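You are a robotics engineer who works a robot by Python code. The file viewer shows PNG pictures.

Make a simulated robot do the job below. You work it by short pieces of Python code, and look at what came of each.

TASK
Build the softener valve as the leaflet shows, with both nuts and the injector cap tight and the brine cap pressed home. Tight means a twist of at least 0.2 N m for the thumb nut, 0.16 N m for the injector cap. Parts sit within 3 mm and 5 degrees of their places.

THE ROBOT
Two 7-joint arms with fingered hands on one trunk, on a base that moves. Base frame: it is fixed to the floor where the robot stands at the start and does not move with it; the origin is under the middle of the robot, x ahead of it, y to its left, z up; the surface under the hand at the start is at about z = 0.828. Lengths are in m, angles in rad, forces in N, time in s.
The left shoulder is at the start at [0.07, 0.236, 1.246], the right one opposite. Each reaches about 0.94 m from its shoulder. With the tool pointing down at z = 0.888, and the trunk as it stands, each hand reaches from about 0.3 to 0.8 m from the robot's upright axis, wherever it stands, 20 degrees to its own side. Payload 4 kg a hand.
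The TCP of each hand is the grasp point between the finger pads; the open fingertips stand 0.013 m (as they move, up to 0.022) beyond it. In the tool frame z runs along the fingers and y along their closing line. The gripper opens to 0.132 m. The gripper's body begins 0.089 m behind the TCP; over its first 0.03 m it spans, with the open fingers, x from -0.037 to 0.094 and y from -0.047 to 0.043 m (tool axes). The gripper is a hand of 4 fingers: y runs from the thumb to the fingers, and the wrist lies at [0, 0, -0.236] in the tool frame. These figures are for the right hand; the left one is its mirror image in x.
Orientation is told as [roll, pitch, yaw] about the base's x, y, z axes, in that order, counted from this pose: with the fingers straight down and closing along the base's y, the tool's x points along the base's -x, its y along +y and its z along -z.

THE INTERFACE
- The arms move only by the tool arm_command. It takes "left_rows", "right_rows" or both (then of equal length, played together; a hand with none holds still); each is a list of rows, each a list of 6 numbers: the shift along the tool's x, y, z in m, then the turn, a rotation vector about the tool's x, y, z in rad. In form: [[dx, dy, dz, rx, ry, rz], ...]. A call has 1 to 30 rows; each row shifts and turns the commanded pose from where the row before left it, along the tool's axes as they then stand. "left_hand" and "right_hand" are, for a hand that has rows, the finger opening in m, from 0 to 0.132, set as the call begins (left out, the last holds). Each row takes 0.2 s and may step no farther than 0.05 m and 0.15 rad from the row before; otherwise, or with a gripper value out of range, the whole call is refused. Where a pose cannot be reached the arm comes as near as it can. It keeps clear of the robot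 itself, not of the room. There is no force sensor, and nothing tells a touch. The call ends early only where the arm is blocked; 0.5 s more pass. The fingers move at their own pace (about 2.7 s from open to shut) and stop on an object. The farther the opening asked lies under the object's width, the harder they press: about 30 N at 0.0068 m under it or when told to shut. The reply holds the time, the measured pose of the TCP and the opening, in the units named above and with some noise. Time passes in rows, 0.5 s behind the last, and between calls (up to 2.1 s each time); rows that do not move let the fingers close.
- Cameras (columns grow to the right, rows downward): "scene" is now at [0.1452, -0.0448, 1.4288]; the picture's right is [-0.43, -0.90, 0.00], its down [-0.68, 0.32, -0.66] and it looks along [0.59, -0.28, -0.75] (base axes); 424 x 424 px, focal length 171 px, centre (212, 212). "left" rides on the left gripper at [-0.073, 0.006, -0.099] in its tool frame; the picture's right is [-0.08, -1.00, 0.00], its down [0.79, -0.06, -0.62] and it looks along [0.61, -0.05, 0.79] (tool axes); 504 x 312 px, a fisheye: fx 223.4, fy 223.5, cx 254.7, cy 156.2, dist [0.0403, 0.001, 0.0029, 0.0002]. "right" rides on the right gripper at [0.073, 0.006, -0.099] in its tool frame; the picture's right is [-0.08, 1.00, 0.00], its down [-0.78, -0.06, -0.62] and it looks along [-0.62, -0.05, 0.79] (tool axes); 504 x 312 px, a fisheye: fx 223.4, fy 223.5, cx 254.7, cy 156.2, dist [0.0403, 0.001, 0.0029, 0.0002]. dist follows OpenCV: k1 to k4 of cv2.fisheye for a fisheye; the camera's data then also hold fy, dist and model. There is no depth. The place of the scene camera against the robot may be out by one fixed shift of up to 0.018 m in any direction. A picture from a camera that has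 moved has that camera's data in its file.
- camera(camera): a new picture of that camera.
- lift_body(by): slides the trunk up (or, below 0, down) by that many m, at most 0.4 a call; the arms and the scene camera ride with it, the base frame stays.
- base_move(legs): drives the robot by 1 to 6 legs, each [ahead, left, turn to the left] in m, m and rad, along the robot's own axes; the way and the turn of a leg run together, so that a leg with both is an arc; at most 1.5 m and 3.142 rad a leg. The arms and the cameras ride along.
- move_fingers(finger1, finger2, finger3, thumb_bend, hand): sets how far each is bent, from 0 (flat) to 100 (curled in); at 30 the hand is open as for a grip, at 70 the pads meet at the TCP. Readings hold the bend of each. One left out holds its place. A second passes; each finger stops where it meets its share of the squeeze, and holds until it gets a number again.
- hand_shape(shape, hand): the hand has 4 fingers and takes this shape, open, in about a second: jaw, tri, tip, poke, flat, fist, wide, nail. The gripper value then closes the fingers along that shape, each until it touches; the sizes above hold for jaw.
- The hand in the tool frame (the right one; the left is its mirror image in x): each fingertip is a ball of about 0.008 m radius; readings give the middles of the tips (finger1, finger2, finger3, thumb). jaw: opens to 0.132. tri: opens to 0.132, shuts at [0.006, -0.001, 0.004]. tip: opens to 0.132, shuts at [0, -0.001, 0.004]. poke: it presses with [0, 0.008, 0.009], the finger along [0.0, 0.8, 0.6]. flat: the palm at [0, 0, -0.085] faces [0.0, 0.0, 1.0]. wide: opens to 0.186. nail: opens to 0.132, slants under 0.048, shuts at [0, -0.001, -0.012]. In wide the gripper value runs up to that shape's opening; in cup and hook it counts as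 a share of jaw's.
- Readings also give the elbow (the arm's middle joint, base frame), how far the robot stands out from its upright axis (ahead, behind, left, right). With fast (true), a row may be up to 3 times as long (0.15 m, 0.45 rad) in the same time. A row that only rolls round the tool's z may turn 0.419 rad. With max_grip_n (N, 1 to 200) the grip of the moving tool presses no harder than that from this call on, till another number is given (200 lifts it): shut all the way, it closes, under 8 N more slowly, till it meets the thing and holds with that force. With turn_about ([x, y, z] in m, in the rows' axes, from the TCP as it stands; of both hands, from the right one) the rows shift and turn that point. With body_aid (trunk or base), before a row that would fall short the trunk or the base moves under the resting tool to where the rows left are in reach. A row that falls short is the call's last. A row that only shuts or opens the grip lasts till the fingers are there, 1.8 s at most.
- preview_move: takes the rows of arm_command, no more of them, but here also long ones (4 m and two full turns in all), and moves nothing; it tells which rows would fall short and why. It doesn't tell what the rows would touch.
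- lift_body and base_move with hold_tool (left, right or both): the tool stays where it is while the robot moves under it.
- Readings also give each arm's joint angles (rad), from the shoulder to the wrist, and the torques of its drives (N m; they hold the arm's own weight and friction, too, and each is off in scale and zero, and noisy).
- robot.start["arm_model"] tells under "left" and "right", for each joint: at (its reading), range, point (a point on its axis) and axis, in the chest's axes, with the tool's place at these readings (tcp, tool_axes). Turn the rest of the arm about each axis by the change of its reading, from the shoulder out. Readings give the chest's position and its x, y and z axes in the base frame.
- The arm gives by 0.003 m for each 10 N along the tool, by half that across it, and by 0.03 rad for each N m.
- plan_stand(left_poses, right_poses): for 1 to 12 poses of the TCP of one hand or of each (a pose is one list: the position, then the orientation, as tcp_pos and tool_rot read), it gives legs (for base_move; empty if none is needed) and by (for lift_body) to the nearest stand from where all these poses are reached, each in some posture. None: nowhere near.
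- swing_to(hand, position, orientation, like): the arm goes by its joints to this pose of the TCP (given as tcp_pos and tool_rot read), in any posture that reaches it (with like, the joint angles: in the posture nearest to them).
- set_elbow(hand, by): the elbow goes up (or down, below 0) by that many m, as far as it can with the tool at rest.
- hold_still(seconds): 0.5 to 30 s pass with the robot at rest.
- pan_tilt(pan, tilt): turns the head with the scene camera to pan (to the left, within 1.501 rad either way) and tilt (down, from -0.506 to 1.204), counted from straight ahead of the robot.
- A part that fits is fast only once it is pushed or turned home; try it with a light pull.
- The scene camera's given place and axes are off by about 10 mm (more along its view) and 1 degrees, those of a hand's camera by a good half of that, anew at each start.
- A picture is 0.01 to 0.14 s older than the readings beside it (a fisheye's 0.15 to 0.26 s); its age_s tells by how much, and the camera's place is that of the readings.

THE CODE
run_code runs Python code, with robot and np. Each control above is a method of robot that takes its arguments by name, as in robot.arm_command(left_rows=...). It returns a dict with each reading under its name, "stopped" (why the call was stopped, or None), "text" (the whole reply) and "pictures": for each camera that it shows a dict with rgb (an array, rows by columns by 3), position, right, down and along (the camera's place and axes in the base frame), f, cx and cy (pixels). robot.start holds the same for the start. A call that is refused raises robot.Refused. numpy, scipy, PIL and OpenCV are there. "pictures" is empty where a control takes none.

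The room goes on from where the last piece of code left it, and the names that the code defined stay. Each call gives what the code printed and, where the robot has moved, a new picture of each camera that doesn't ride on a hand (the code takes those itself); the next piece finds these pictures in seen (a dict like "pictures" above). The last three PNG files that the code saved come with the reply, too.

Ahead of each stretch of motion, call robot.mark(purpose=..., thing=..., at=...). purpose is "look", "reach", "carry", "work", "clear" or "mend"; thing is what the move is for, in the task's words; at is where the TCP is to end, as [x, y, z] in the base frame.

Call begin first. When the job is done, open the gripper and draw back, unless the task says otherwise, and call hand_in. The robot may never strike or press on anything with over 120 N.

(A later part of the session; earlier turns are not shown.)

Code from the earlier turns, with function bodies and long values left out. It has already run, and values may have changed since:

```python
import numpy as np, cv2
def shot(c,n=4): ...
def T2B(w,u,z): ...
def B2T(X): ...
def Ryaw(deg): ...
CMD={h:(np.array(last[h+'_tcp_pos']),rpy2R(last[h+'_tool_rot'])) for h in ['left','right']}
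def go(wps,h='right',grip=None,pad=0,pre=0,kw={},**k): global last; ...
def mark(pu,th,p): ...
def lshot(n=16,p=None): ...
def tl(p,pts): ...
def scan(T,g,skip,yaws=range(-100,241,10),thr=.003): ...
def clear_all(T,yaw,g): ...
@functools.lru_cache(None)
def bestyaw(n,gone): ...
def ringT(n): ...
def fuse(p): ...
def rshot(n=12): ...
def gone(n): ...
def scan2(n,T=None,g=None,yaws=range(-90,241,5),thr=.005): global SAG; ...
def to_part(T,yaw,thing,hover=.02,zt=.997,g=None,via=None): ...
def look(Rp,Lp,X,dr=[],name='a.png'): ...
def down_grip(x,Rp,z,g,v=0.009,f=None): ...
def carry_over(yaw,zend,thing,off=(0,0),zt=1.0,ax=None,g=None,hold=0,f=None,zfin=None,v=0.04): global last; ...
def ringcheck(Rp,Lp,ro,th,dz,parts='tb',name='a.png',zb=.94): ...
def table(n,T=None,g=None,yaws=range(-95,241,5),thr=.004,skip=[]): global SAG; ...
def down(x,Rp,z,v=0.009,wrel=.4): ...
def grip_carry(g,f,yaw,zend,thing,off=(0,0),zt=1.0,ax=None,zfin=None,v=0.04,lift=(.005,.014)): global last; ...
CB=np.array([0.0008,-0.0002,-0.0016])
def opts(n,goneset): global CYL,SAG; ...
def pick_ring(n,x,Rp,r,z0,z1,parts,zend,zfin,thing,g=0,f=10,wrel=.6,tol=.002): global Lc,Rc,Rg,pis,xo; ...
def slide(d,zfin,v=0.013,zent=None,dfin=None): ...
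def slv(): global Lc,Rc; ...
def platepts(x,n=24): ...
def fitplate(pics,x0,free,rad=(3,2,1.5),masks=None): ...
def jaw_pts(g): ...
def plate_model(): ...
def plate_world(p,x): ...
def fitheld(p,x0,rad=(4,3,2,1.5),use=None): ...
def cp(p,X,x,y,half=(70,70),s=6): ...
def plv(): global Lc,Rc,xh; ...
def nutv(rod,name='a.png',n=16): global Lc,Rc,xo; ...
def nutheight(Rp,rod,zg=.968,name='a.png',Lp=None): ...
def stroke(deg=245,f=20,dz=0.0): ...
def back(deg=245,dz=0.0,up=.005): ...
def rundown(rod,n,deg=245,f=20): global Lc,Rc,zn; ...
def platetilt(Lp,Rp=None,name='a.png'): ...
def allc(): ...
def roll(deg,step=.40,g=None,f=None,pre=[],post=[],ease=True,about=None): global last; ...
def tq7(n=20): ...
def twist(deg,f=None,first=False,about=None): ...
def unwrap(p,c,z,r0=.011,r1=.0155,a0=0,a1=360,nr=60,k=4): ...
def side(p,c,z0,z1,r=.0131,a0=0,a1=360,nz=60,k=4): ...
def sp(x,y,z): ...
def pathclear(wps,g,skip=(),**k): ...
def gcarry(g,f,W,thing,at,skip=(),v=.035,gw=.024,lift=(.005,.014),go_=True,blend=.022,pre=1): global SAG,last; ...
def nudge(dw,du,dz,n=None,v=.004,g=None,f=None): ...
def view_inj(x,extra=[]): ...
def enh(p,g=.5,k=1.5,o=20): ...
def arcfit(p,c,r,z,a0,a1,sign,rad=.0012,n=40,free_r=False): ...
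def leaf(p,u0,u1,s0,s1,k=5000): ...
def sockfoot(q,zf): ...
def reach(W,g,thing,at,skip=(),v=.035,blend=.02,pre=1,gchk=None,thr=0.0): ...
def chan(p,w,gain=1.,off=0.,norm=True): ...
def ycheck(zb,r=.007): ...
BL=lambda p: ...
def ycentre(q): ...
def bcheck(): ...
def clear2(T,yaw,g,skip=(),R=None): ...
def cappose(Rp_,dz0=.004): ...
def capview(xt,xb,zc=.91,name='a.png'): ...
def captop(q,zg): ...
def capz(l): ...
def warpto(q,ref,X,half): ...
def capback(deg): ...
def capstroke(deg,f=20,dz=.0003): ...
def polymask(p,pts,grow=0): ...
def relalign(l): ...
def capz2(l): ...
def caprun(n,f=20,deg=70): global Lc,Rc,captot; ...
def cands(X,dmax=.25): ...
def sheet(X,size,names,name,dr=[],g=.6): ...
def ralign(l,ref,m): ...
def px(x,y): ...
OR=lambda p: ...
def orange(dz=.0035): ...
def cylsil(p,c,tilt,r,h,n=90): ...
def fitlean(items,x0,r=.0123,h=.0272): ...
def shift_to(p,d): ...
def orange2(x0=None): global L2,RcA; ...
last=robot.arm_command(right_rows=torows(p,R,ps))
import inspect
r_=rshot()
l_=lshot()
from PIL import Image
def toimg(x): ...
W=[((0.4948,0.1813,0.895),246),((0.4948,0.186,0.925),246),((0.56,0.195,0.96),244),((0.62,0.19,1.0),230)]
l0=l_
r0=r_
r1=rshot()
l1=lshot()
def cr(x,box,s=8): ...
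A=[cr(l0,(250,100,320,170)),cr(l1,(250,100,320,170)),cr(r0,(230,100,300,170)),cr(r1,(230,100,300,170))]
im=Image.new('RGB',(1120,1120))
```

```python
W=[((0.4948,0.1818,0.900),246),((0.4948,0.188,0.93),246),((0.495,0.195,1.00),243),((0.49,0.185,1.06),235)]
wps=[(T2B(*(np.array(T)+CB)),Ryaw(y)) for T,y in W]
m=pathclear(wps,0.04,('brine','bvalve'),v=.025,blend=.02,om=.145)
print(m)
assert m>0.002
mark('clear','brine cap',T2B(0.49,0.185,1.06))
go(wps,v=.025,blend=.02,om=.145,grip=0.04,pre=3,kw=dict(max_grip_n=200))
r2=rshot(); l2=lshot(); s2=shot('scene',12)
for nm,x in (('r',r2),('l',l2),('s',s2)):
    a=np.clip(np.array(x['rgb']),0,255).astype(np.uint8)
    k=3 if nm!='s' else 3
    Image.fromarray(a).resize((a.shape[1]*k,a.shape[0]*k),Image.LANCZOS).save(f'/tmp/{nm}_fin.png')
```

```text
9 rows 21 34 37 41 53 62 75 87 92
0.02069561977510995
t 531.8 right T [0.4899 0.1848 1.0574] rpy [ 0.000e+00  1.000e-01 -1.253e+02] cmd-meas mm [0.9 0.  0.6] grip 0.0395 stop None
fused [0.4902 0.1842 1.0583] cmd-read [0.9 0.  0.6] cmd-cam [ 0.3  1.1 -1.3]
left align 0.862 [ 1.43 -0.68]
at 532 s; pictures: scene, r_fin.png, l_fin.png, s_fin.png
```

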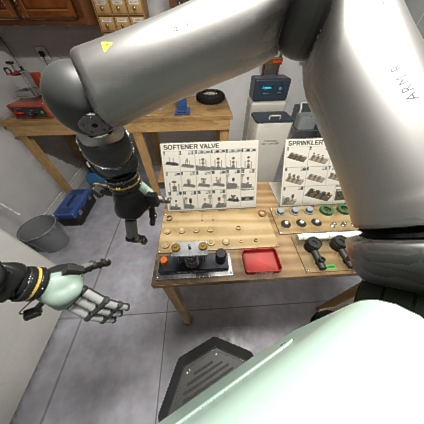

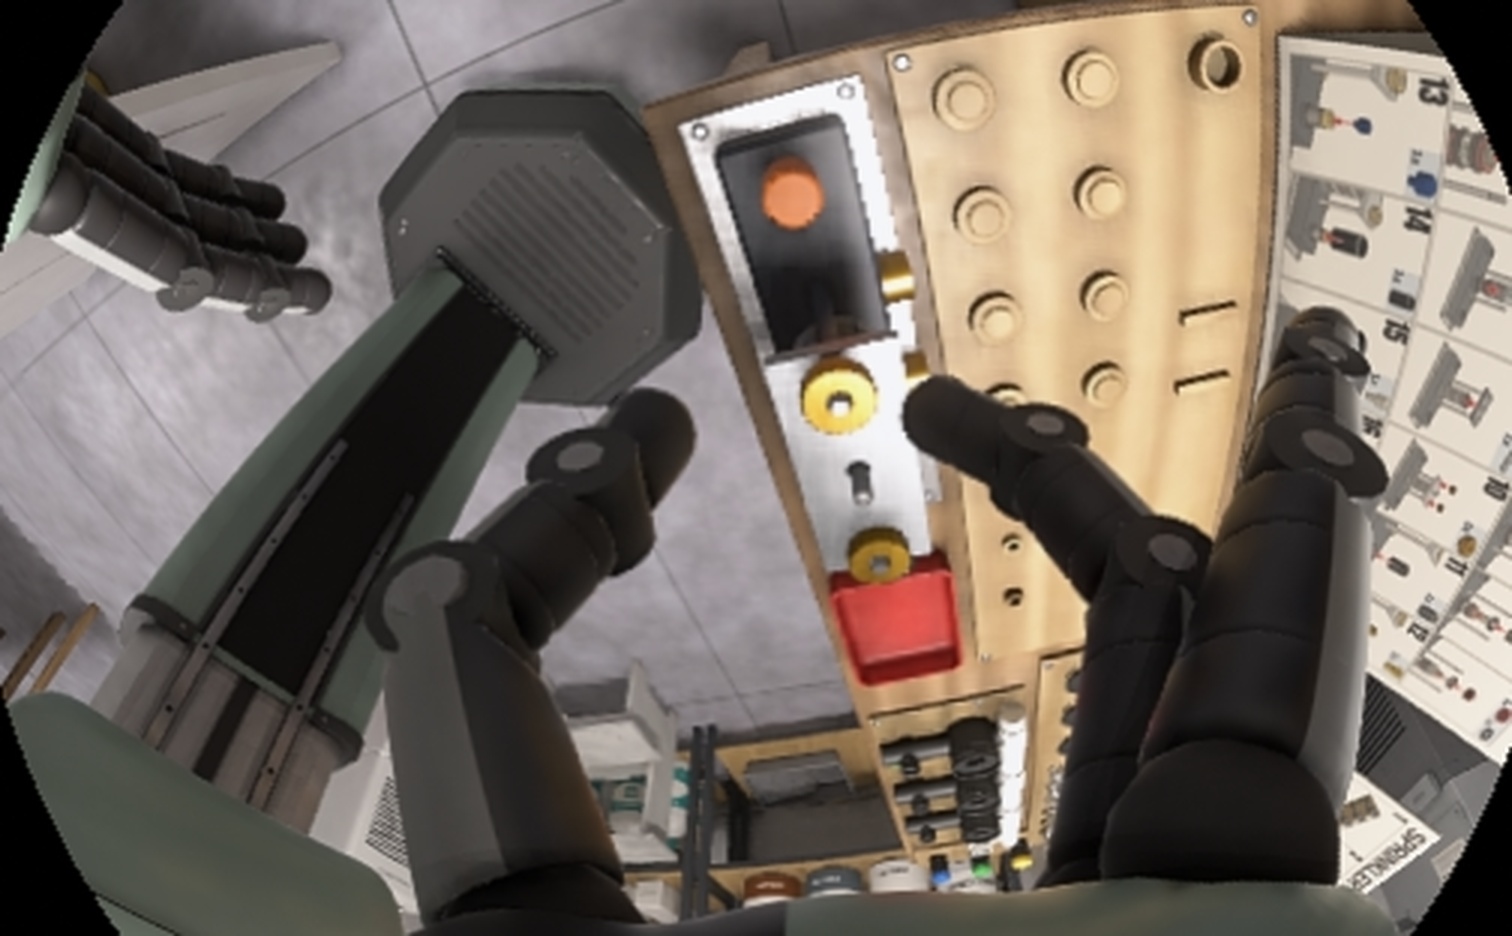

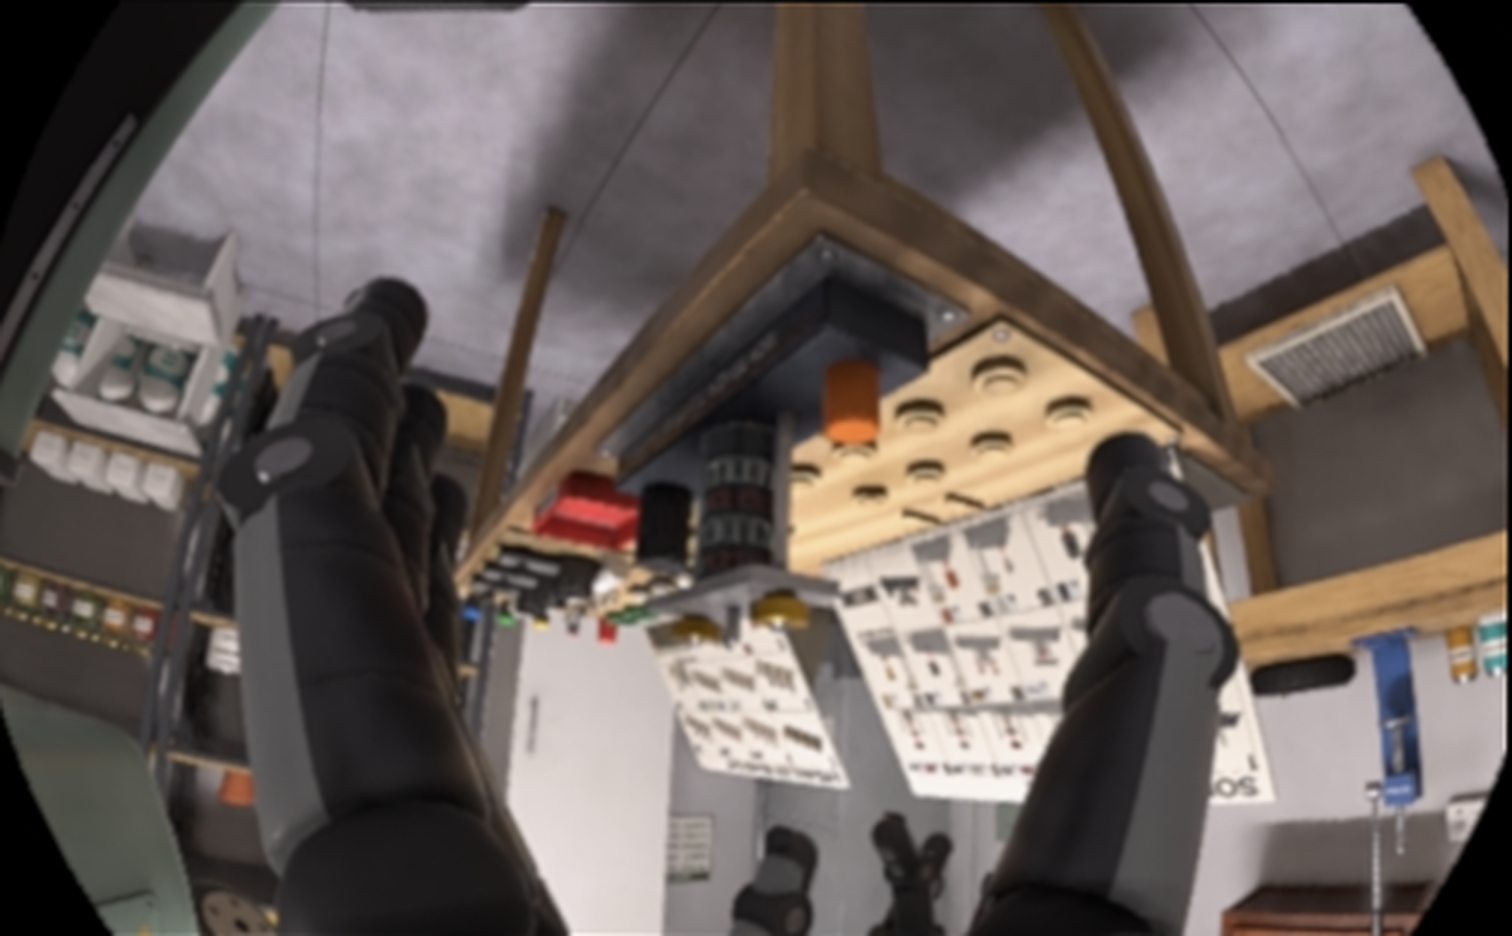

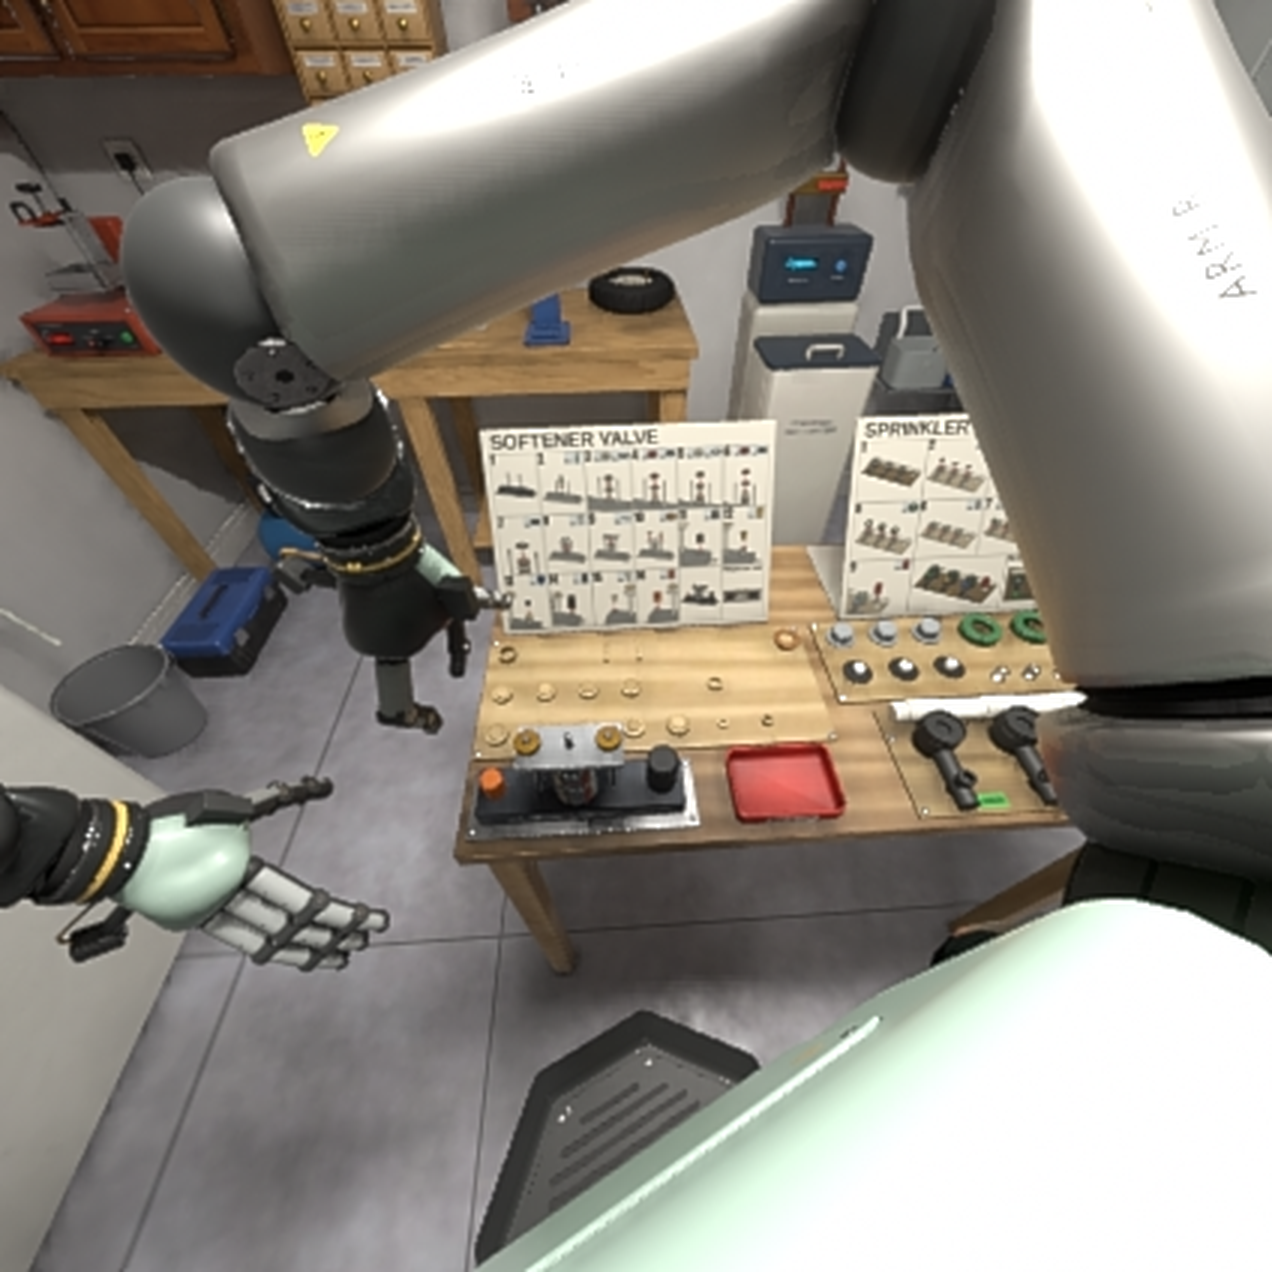

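```python
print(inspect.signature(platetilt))
try:
    print(platetilt(l2,name='/tmp/pt.png'))
except Exception as e:
    print('err',repr(e))
a=cr(l2,(195,80,325,225),7).rotate(180); a.save('/tmp/lz.png')
s0=robot.start['pictures']['scene']
A=Image.fromarray(s0['rgb']).resize((848,848),Image.LANCZOS)
B=Image.fromarray(np.clip(s2['rgb'],0,255).astype(np.uint8)).resize((848,848),Image.LANCZOS)
im=Image.new('RGB',(1696,848)); im.paste(A,(0,0)); im.paste(B,(848,0)); im.save('/tmp/cmp.png')
```

```text
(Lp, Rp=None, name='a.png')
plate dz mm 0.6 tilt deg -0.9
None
at 532 s; pictures: pt.png, lz.png, cmp.png
```

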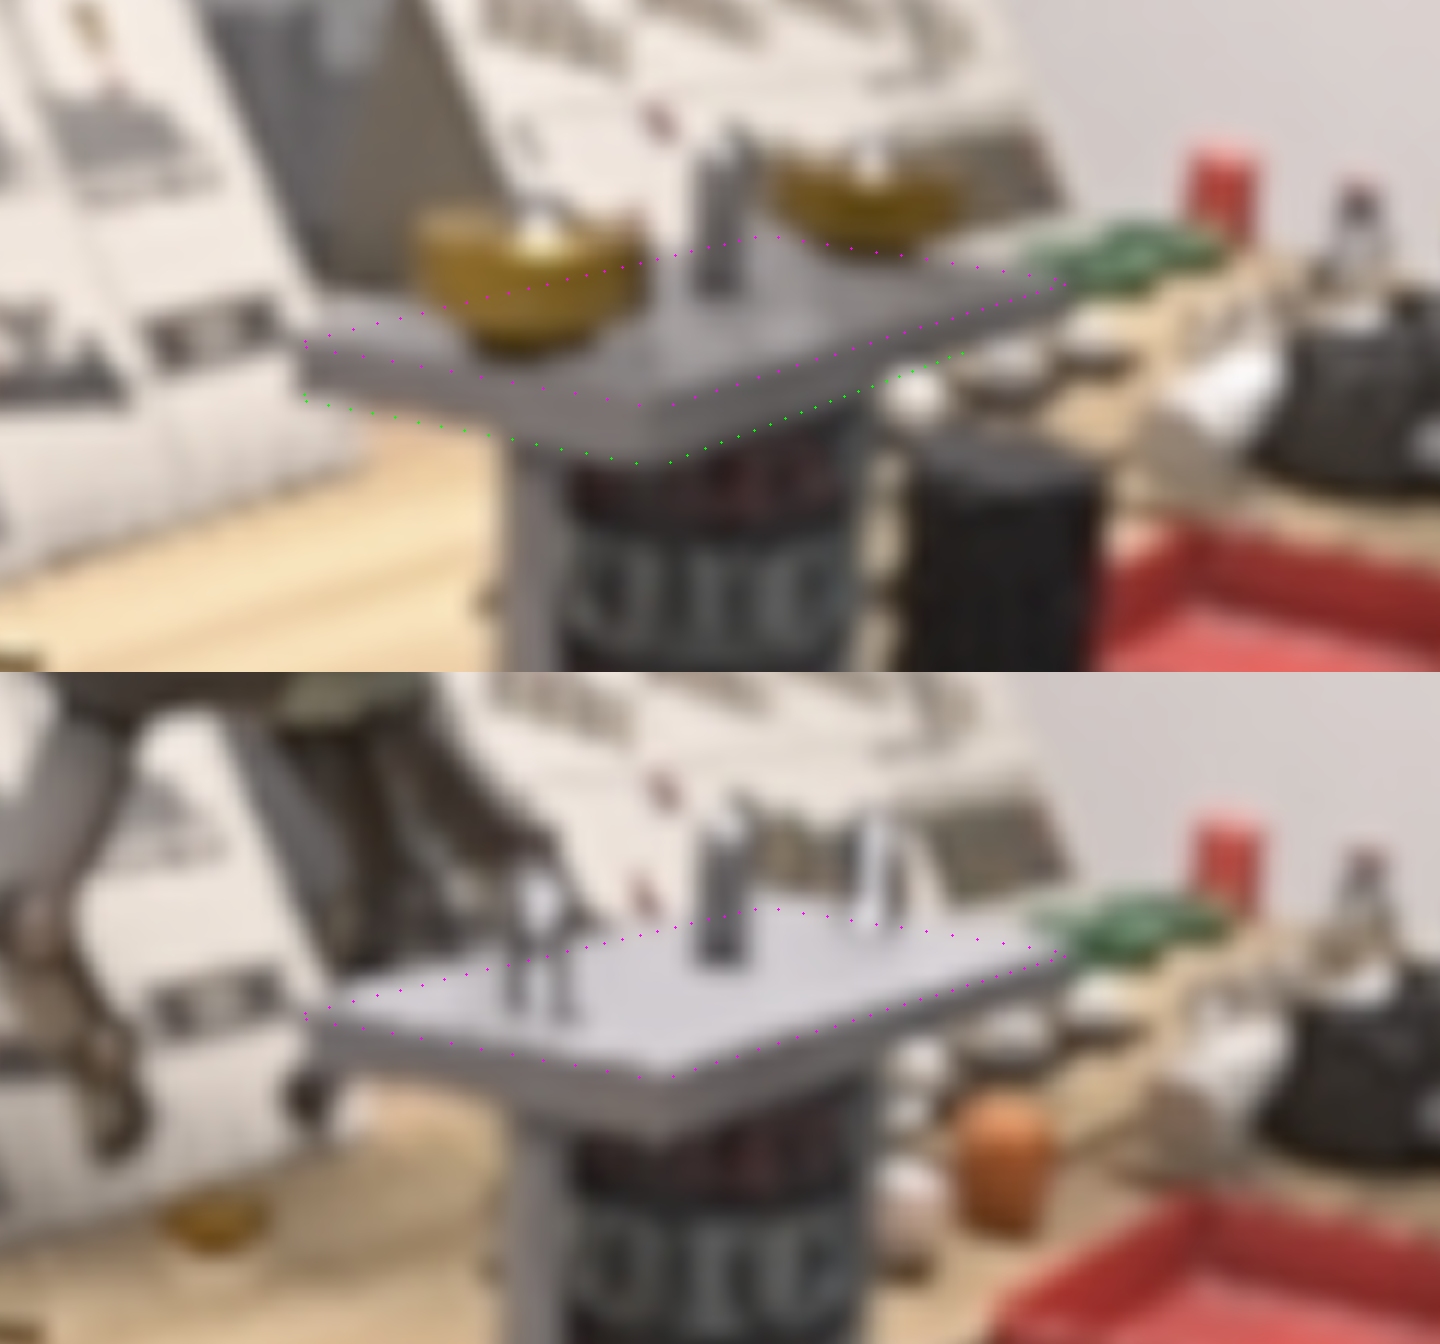

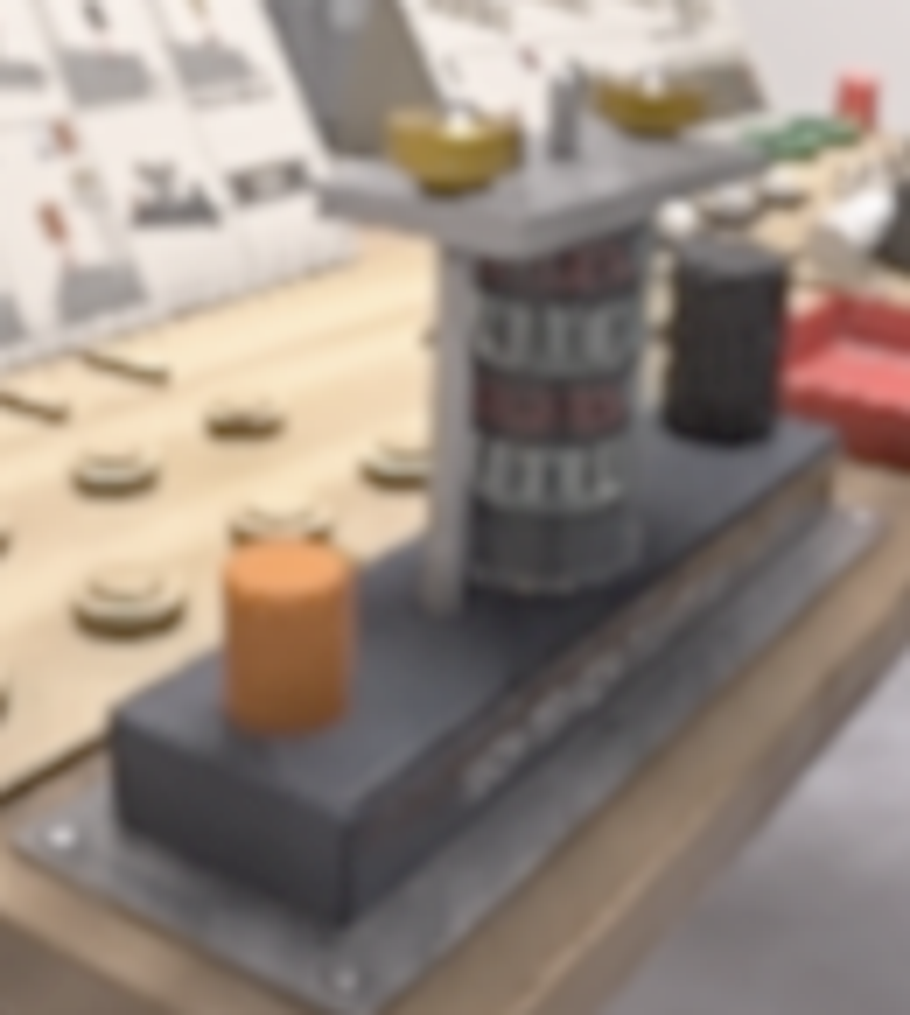

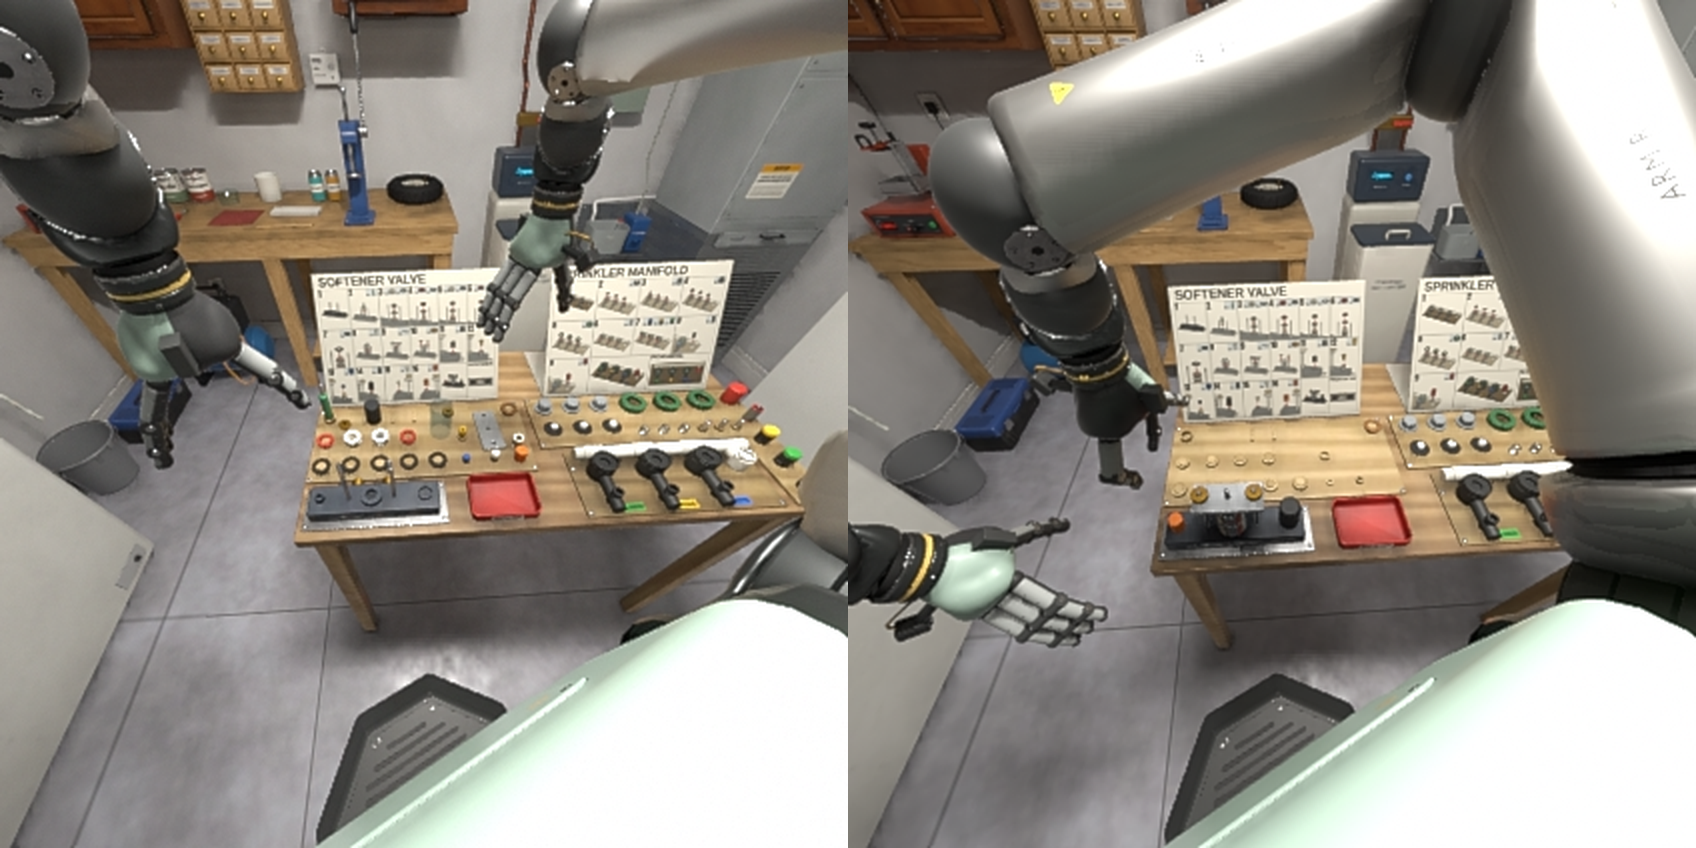

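Request:
hand_in()

```text
Handed in.
```

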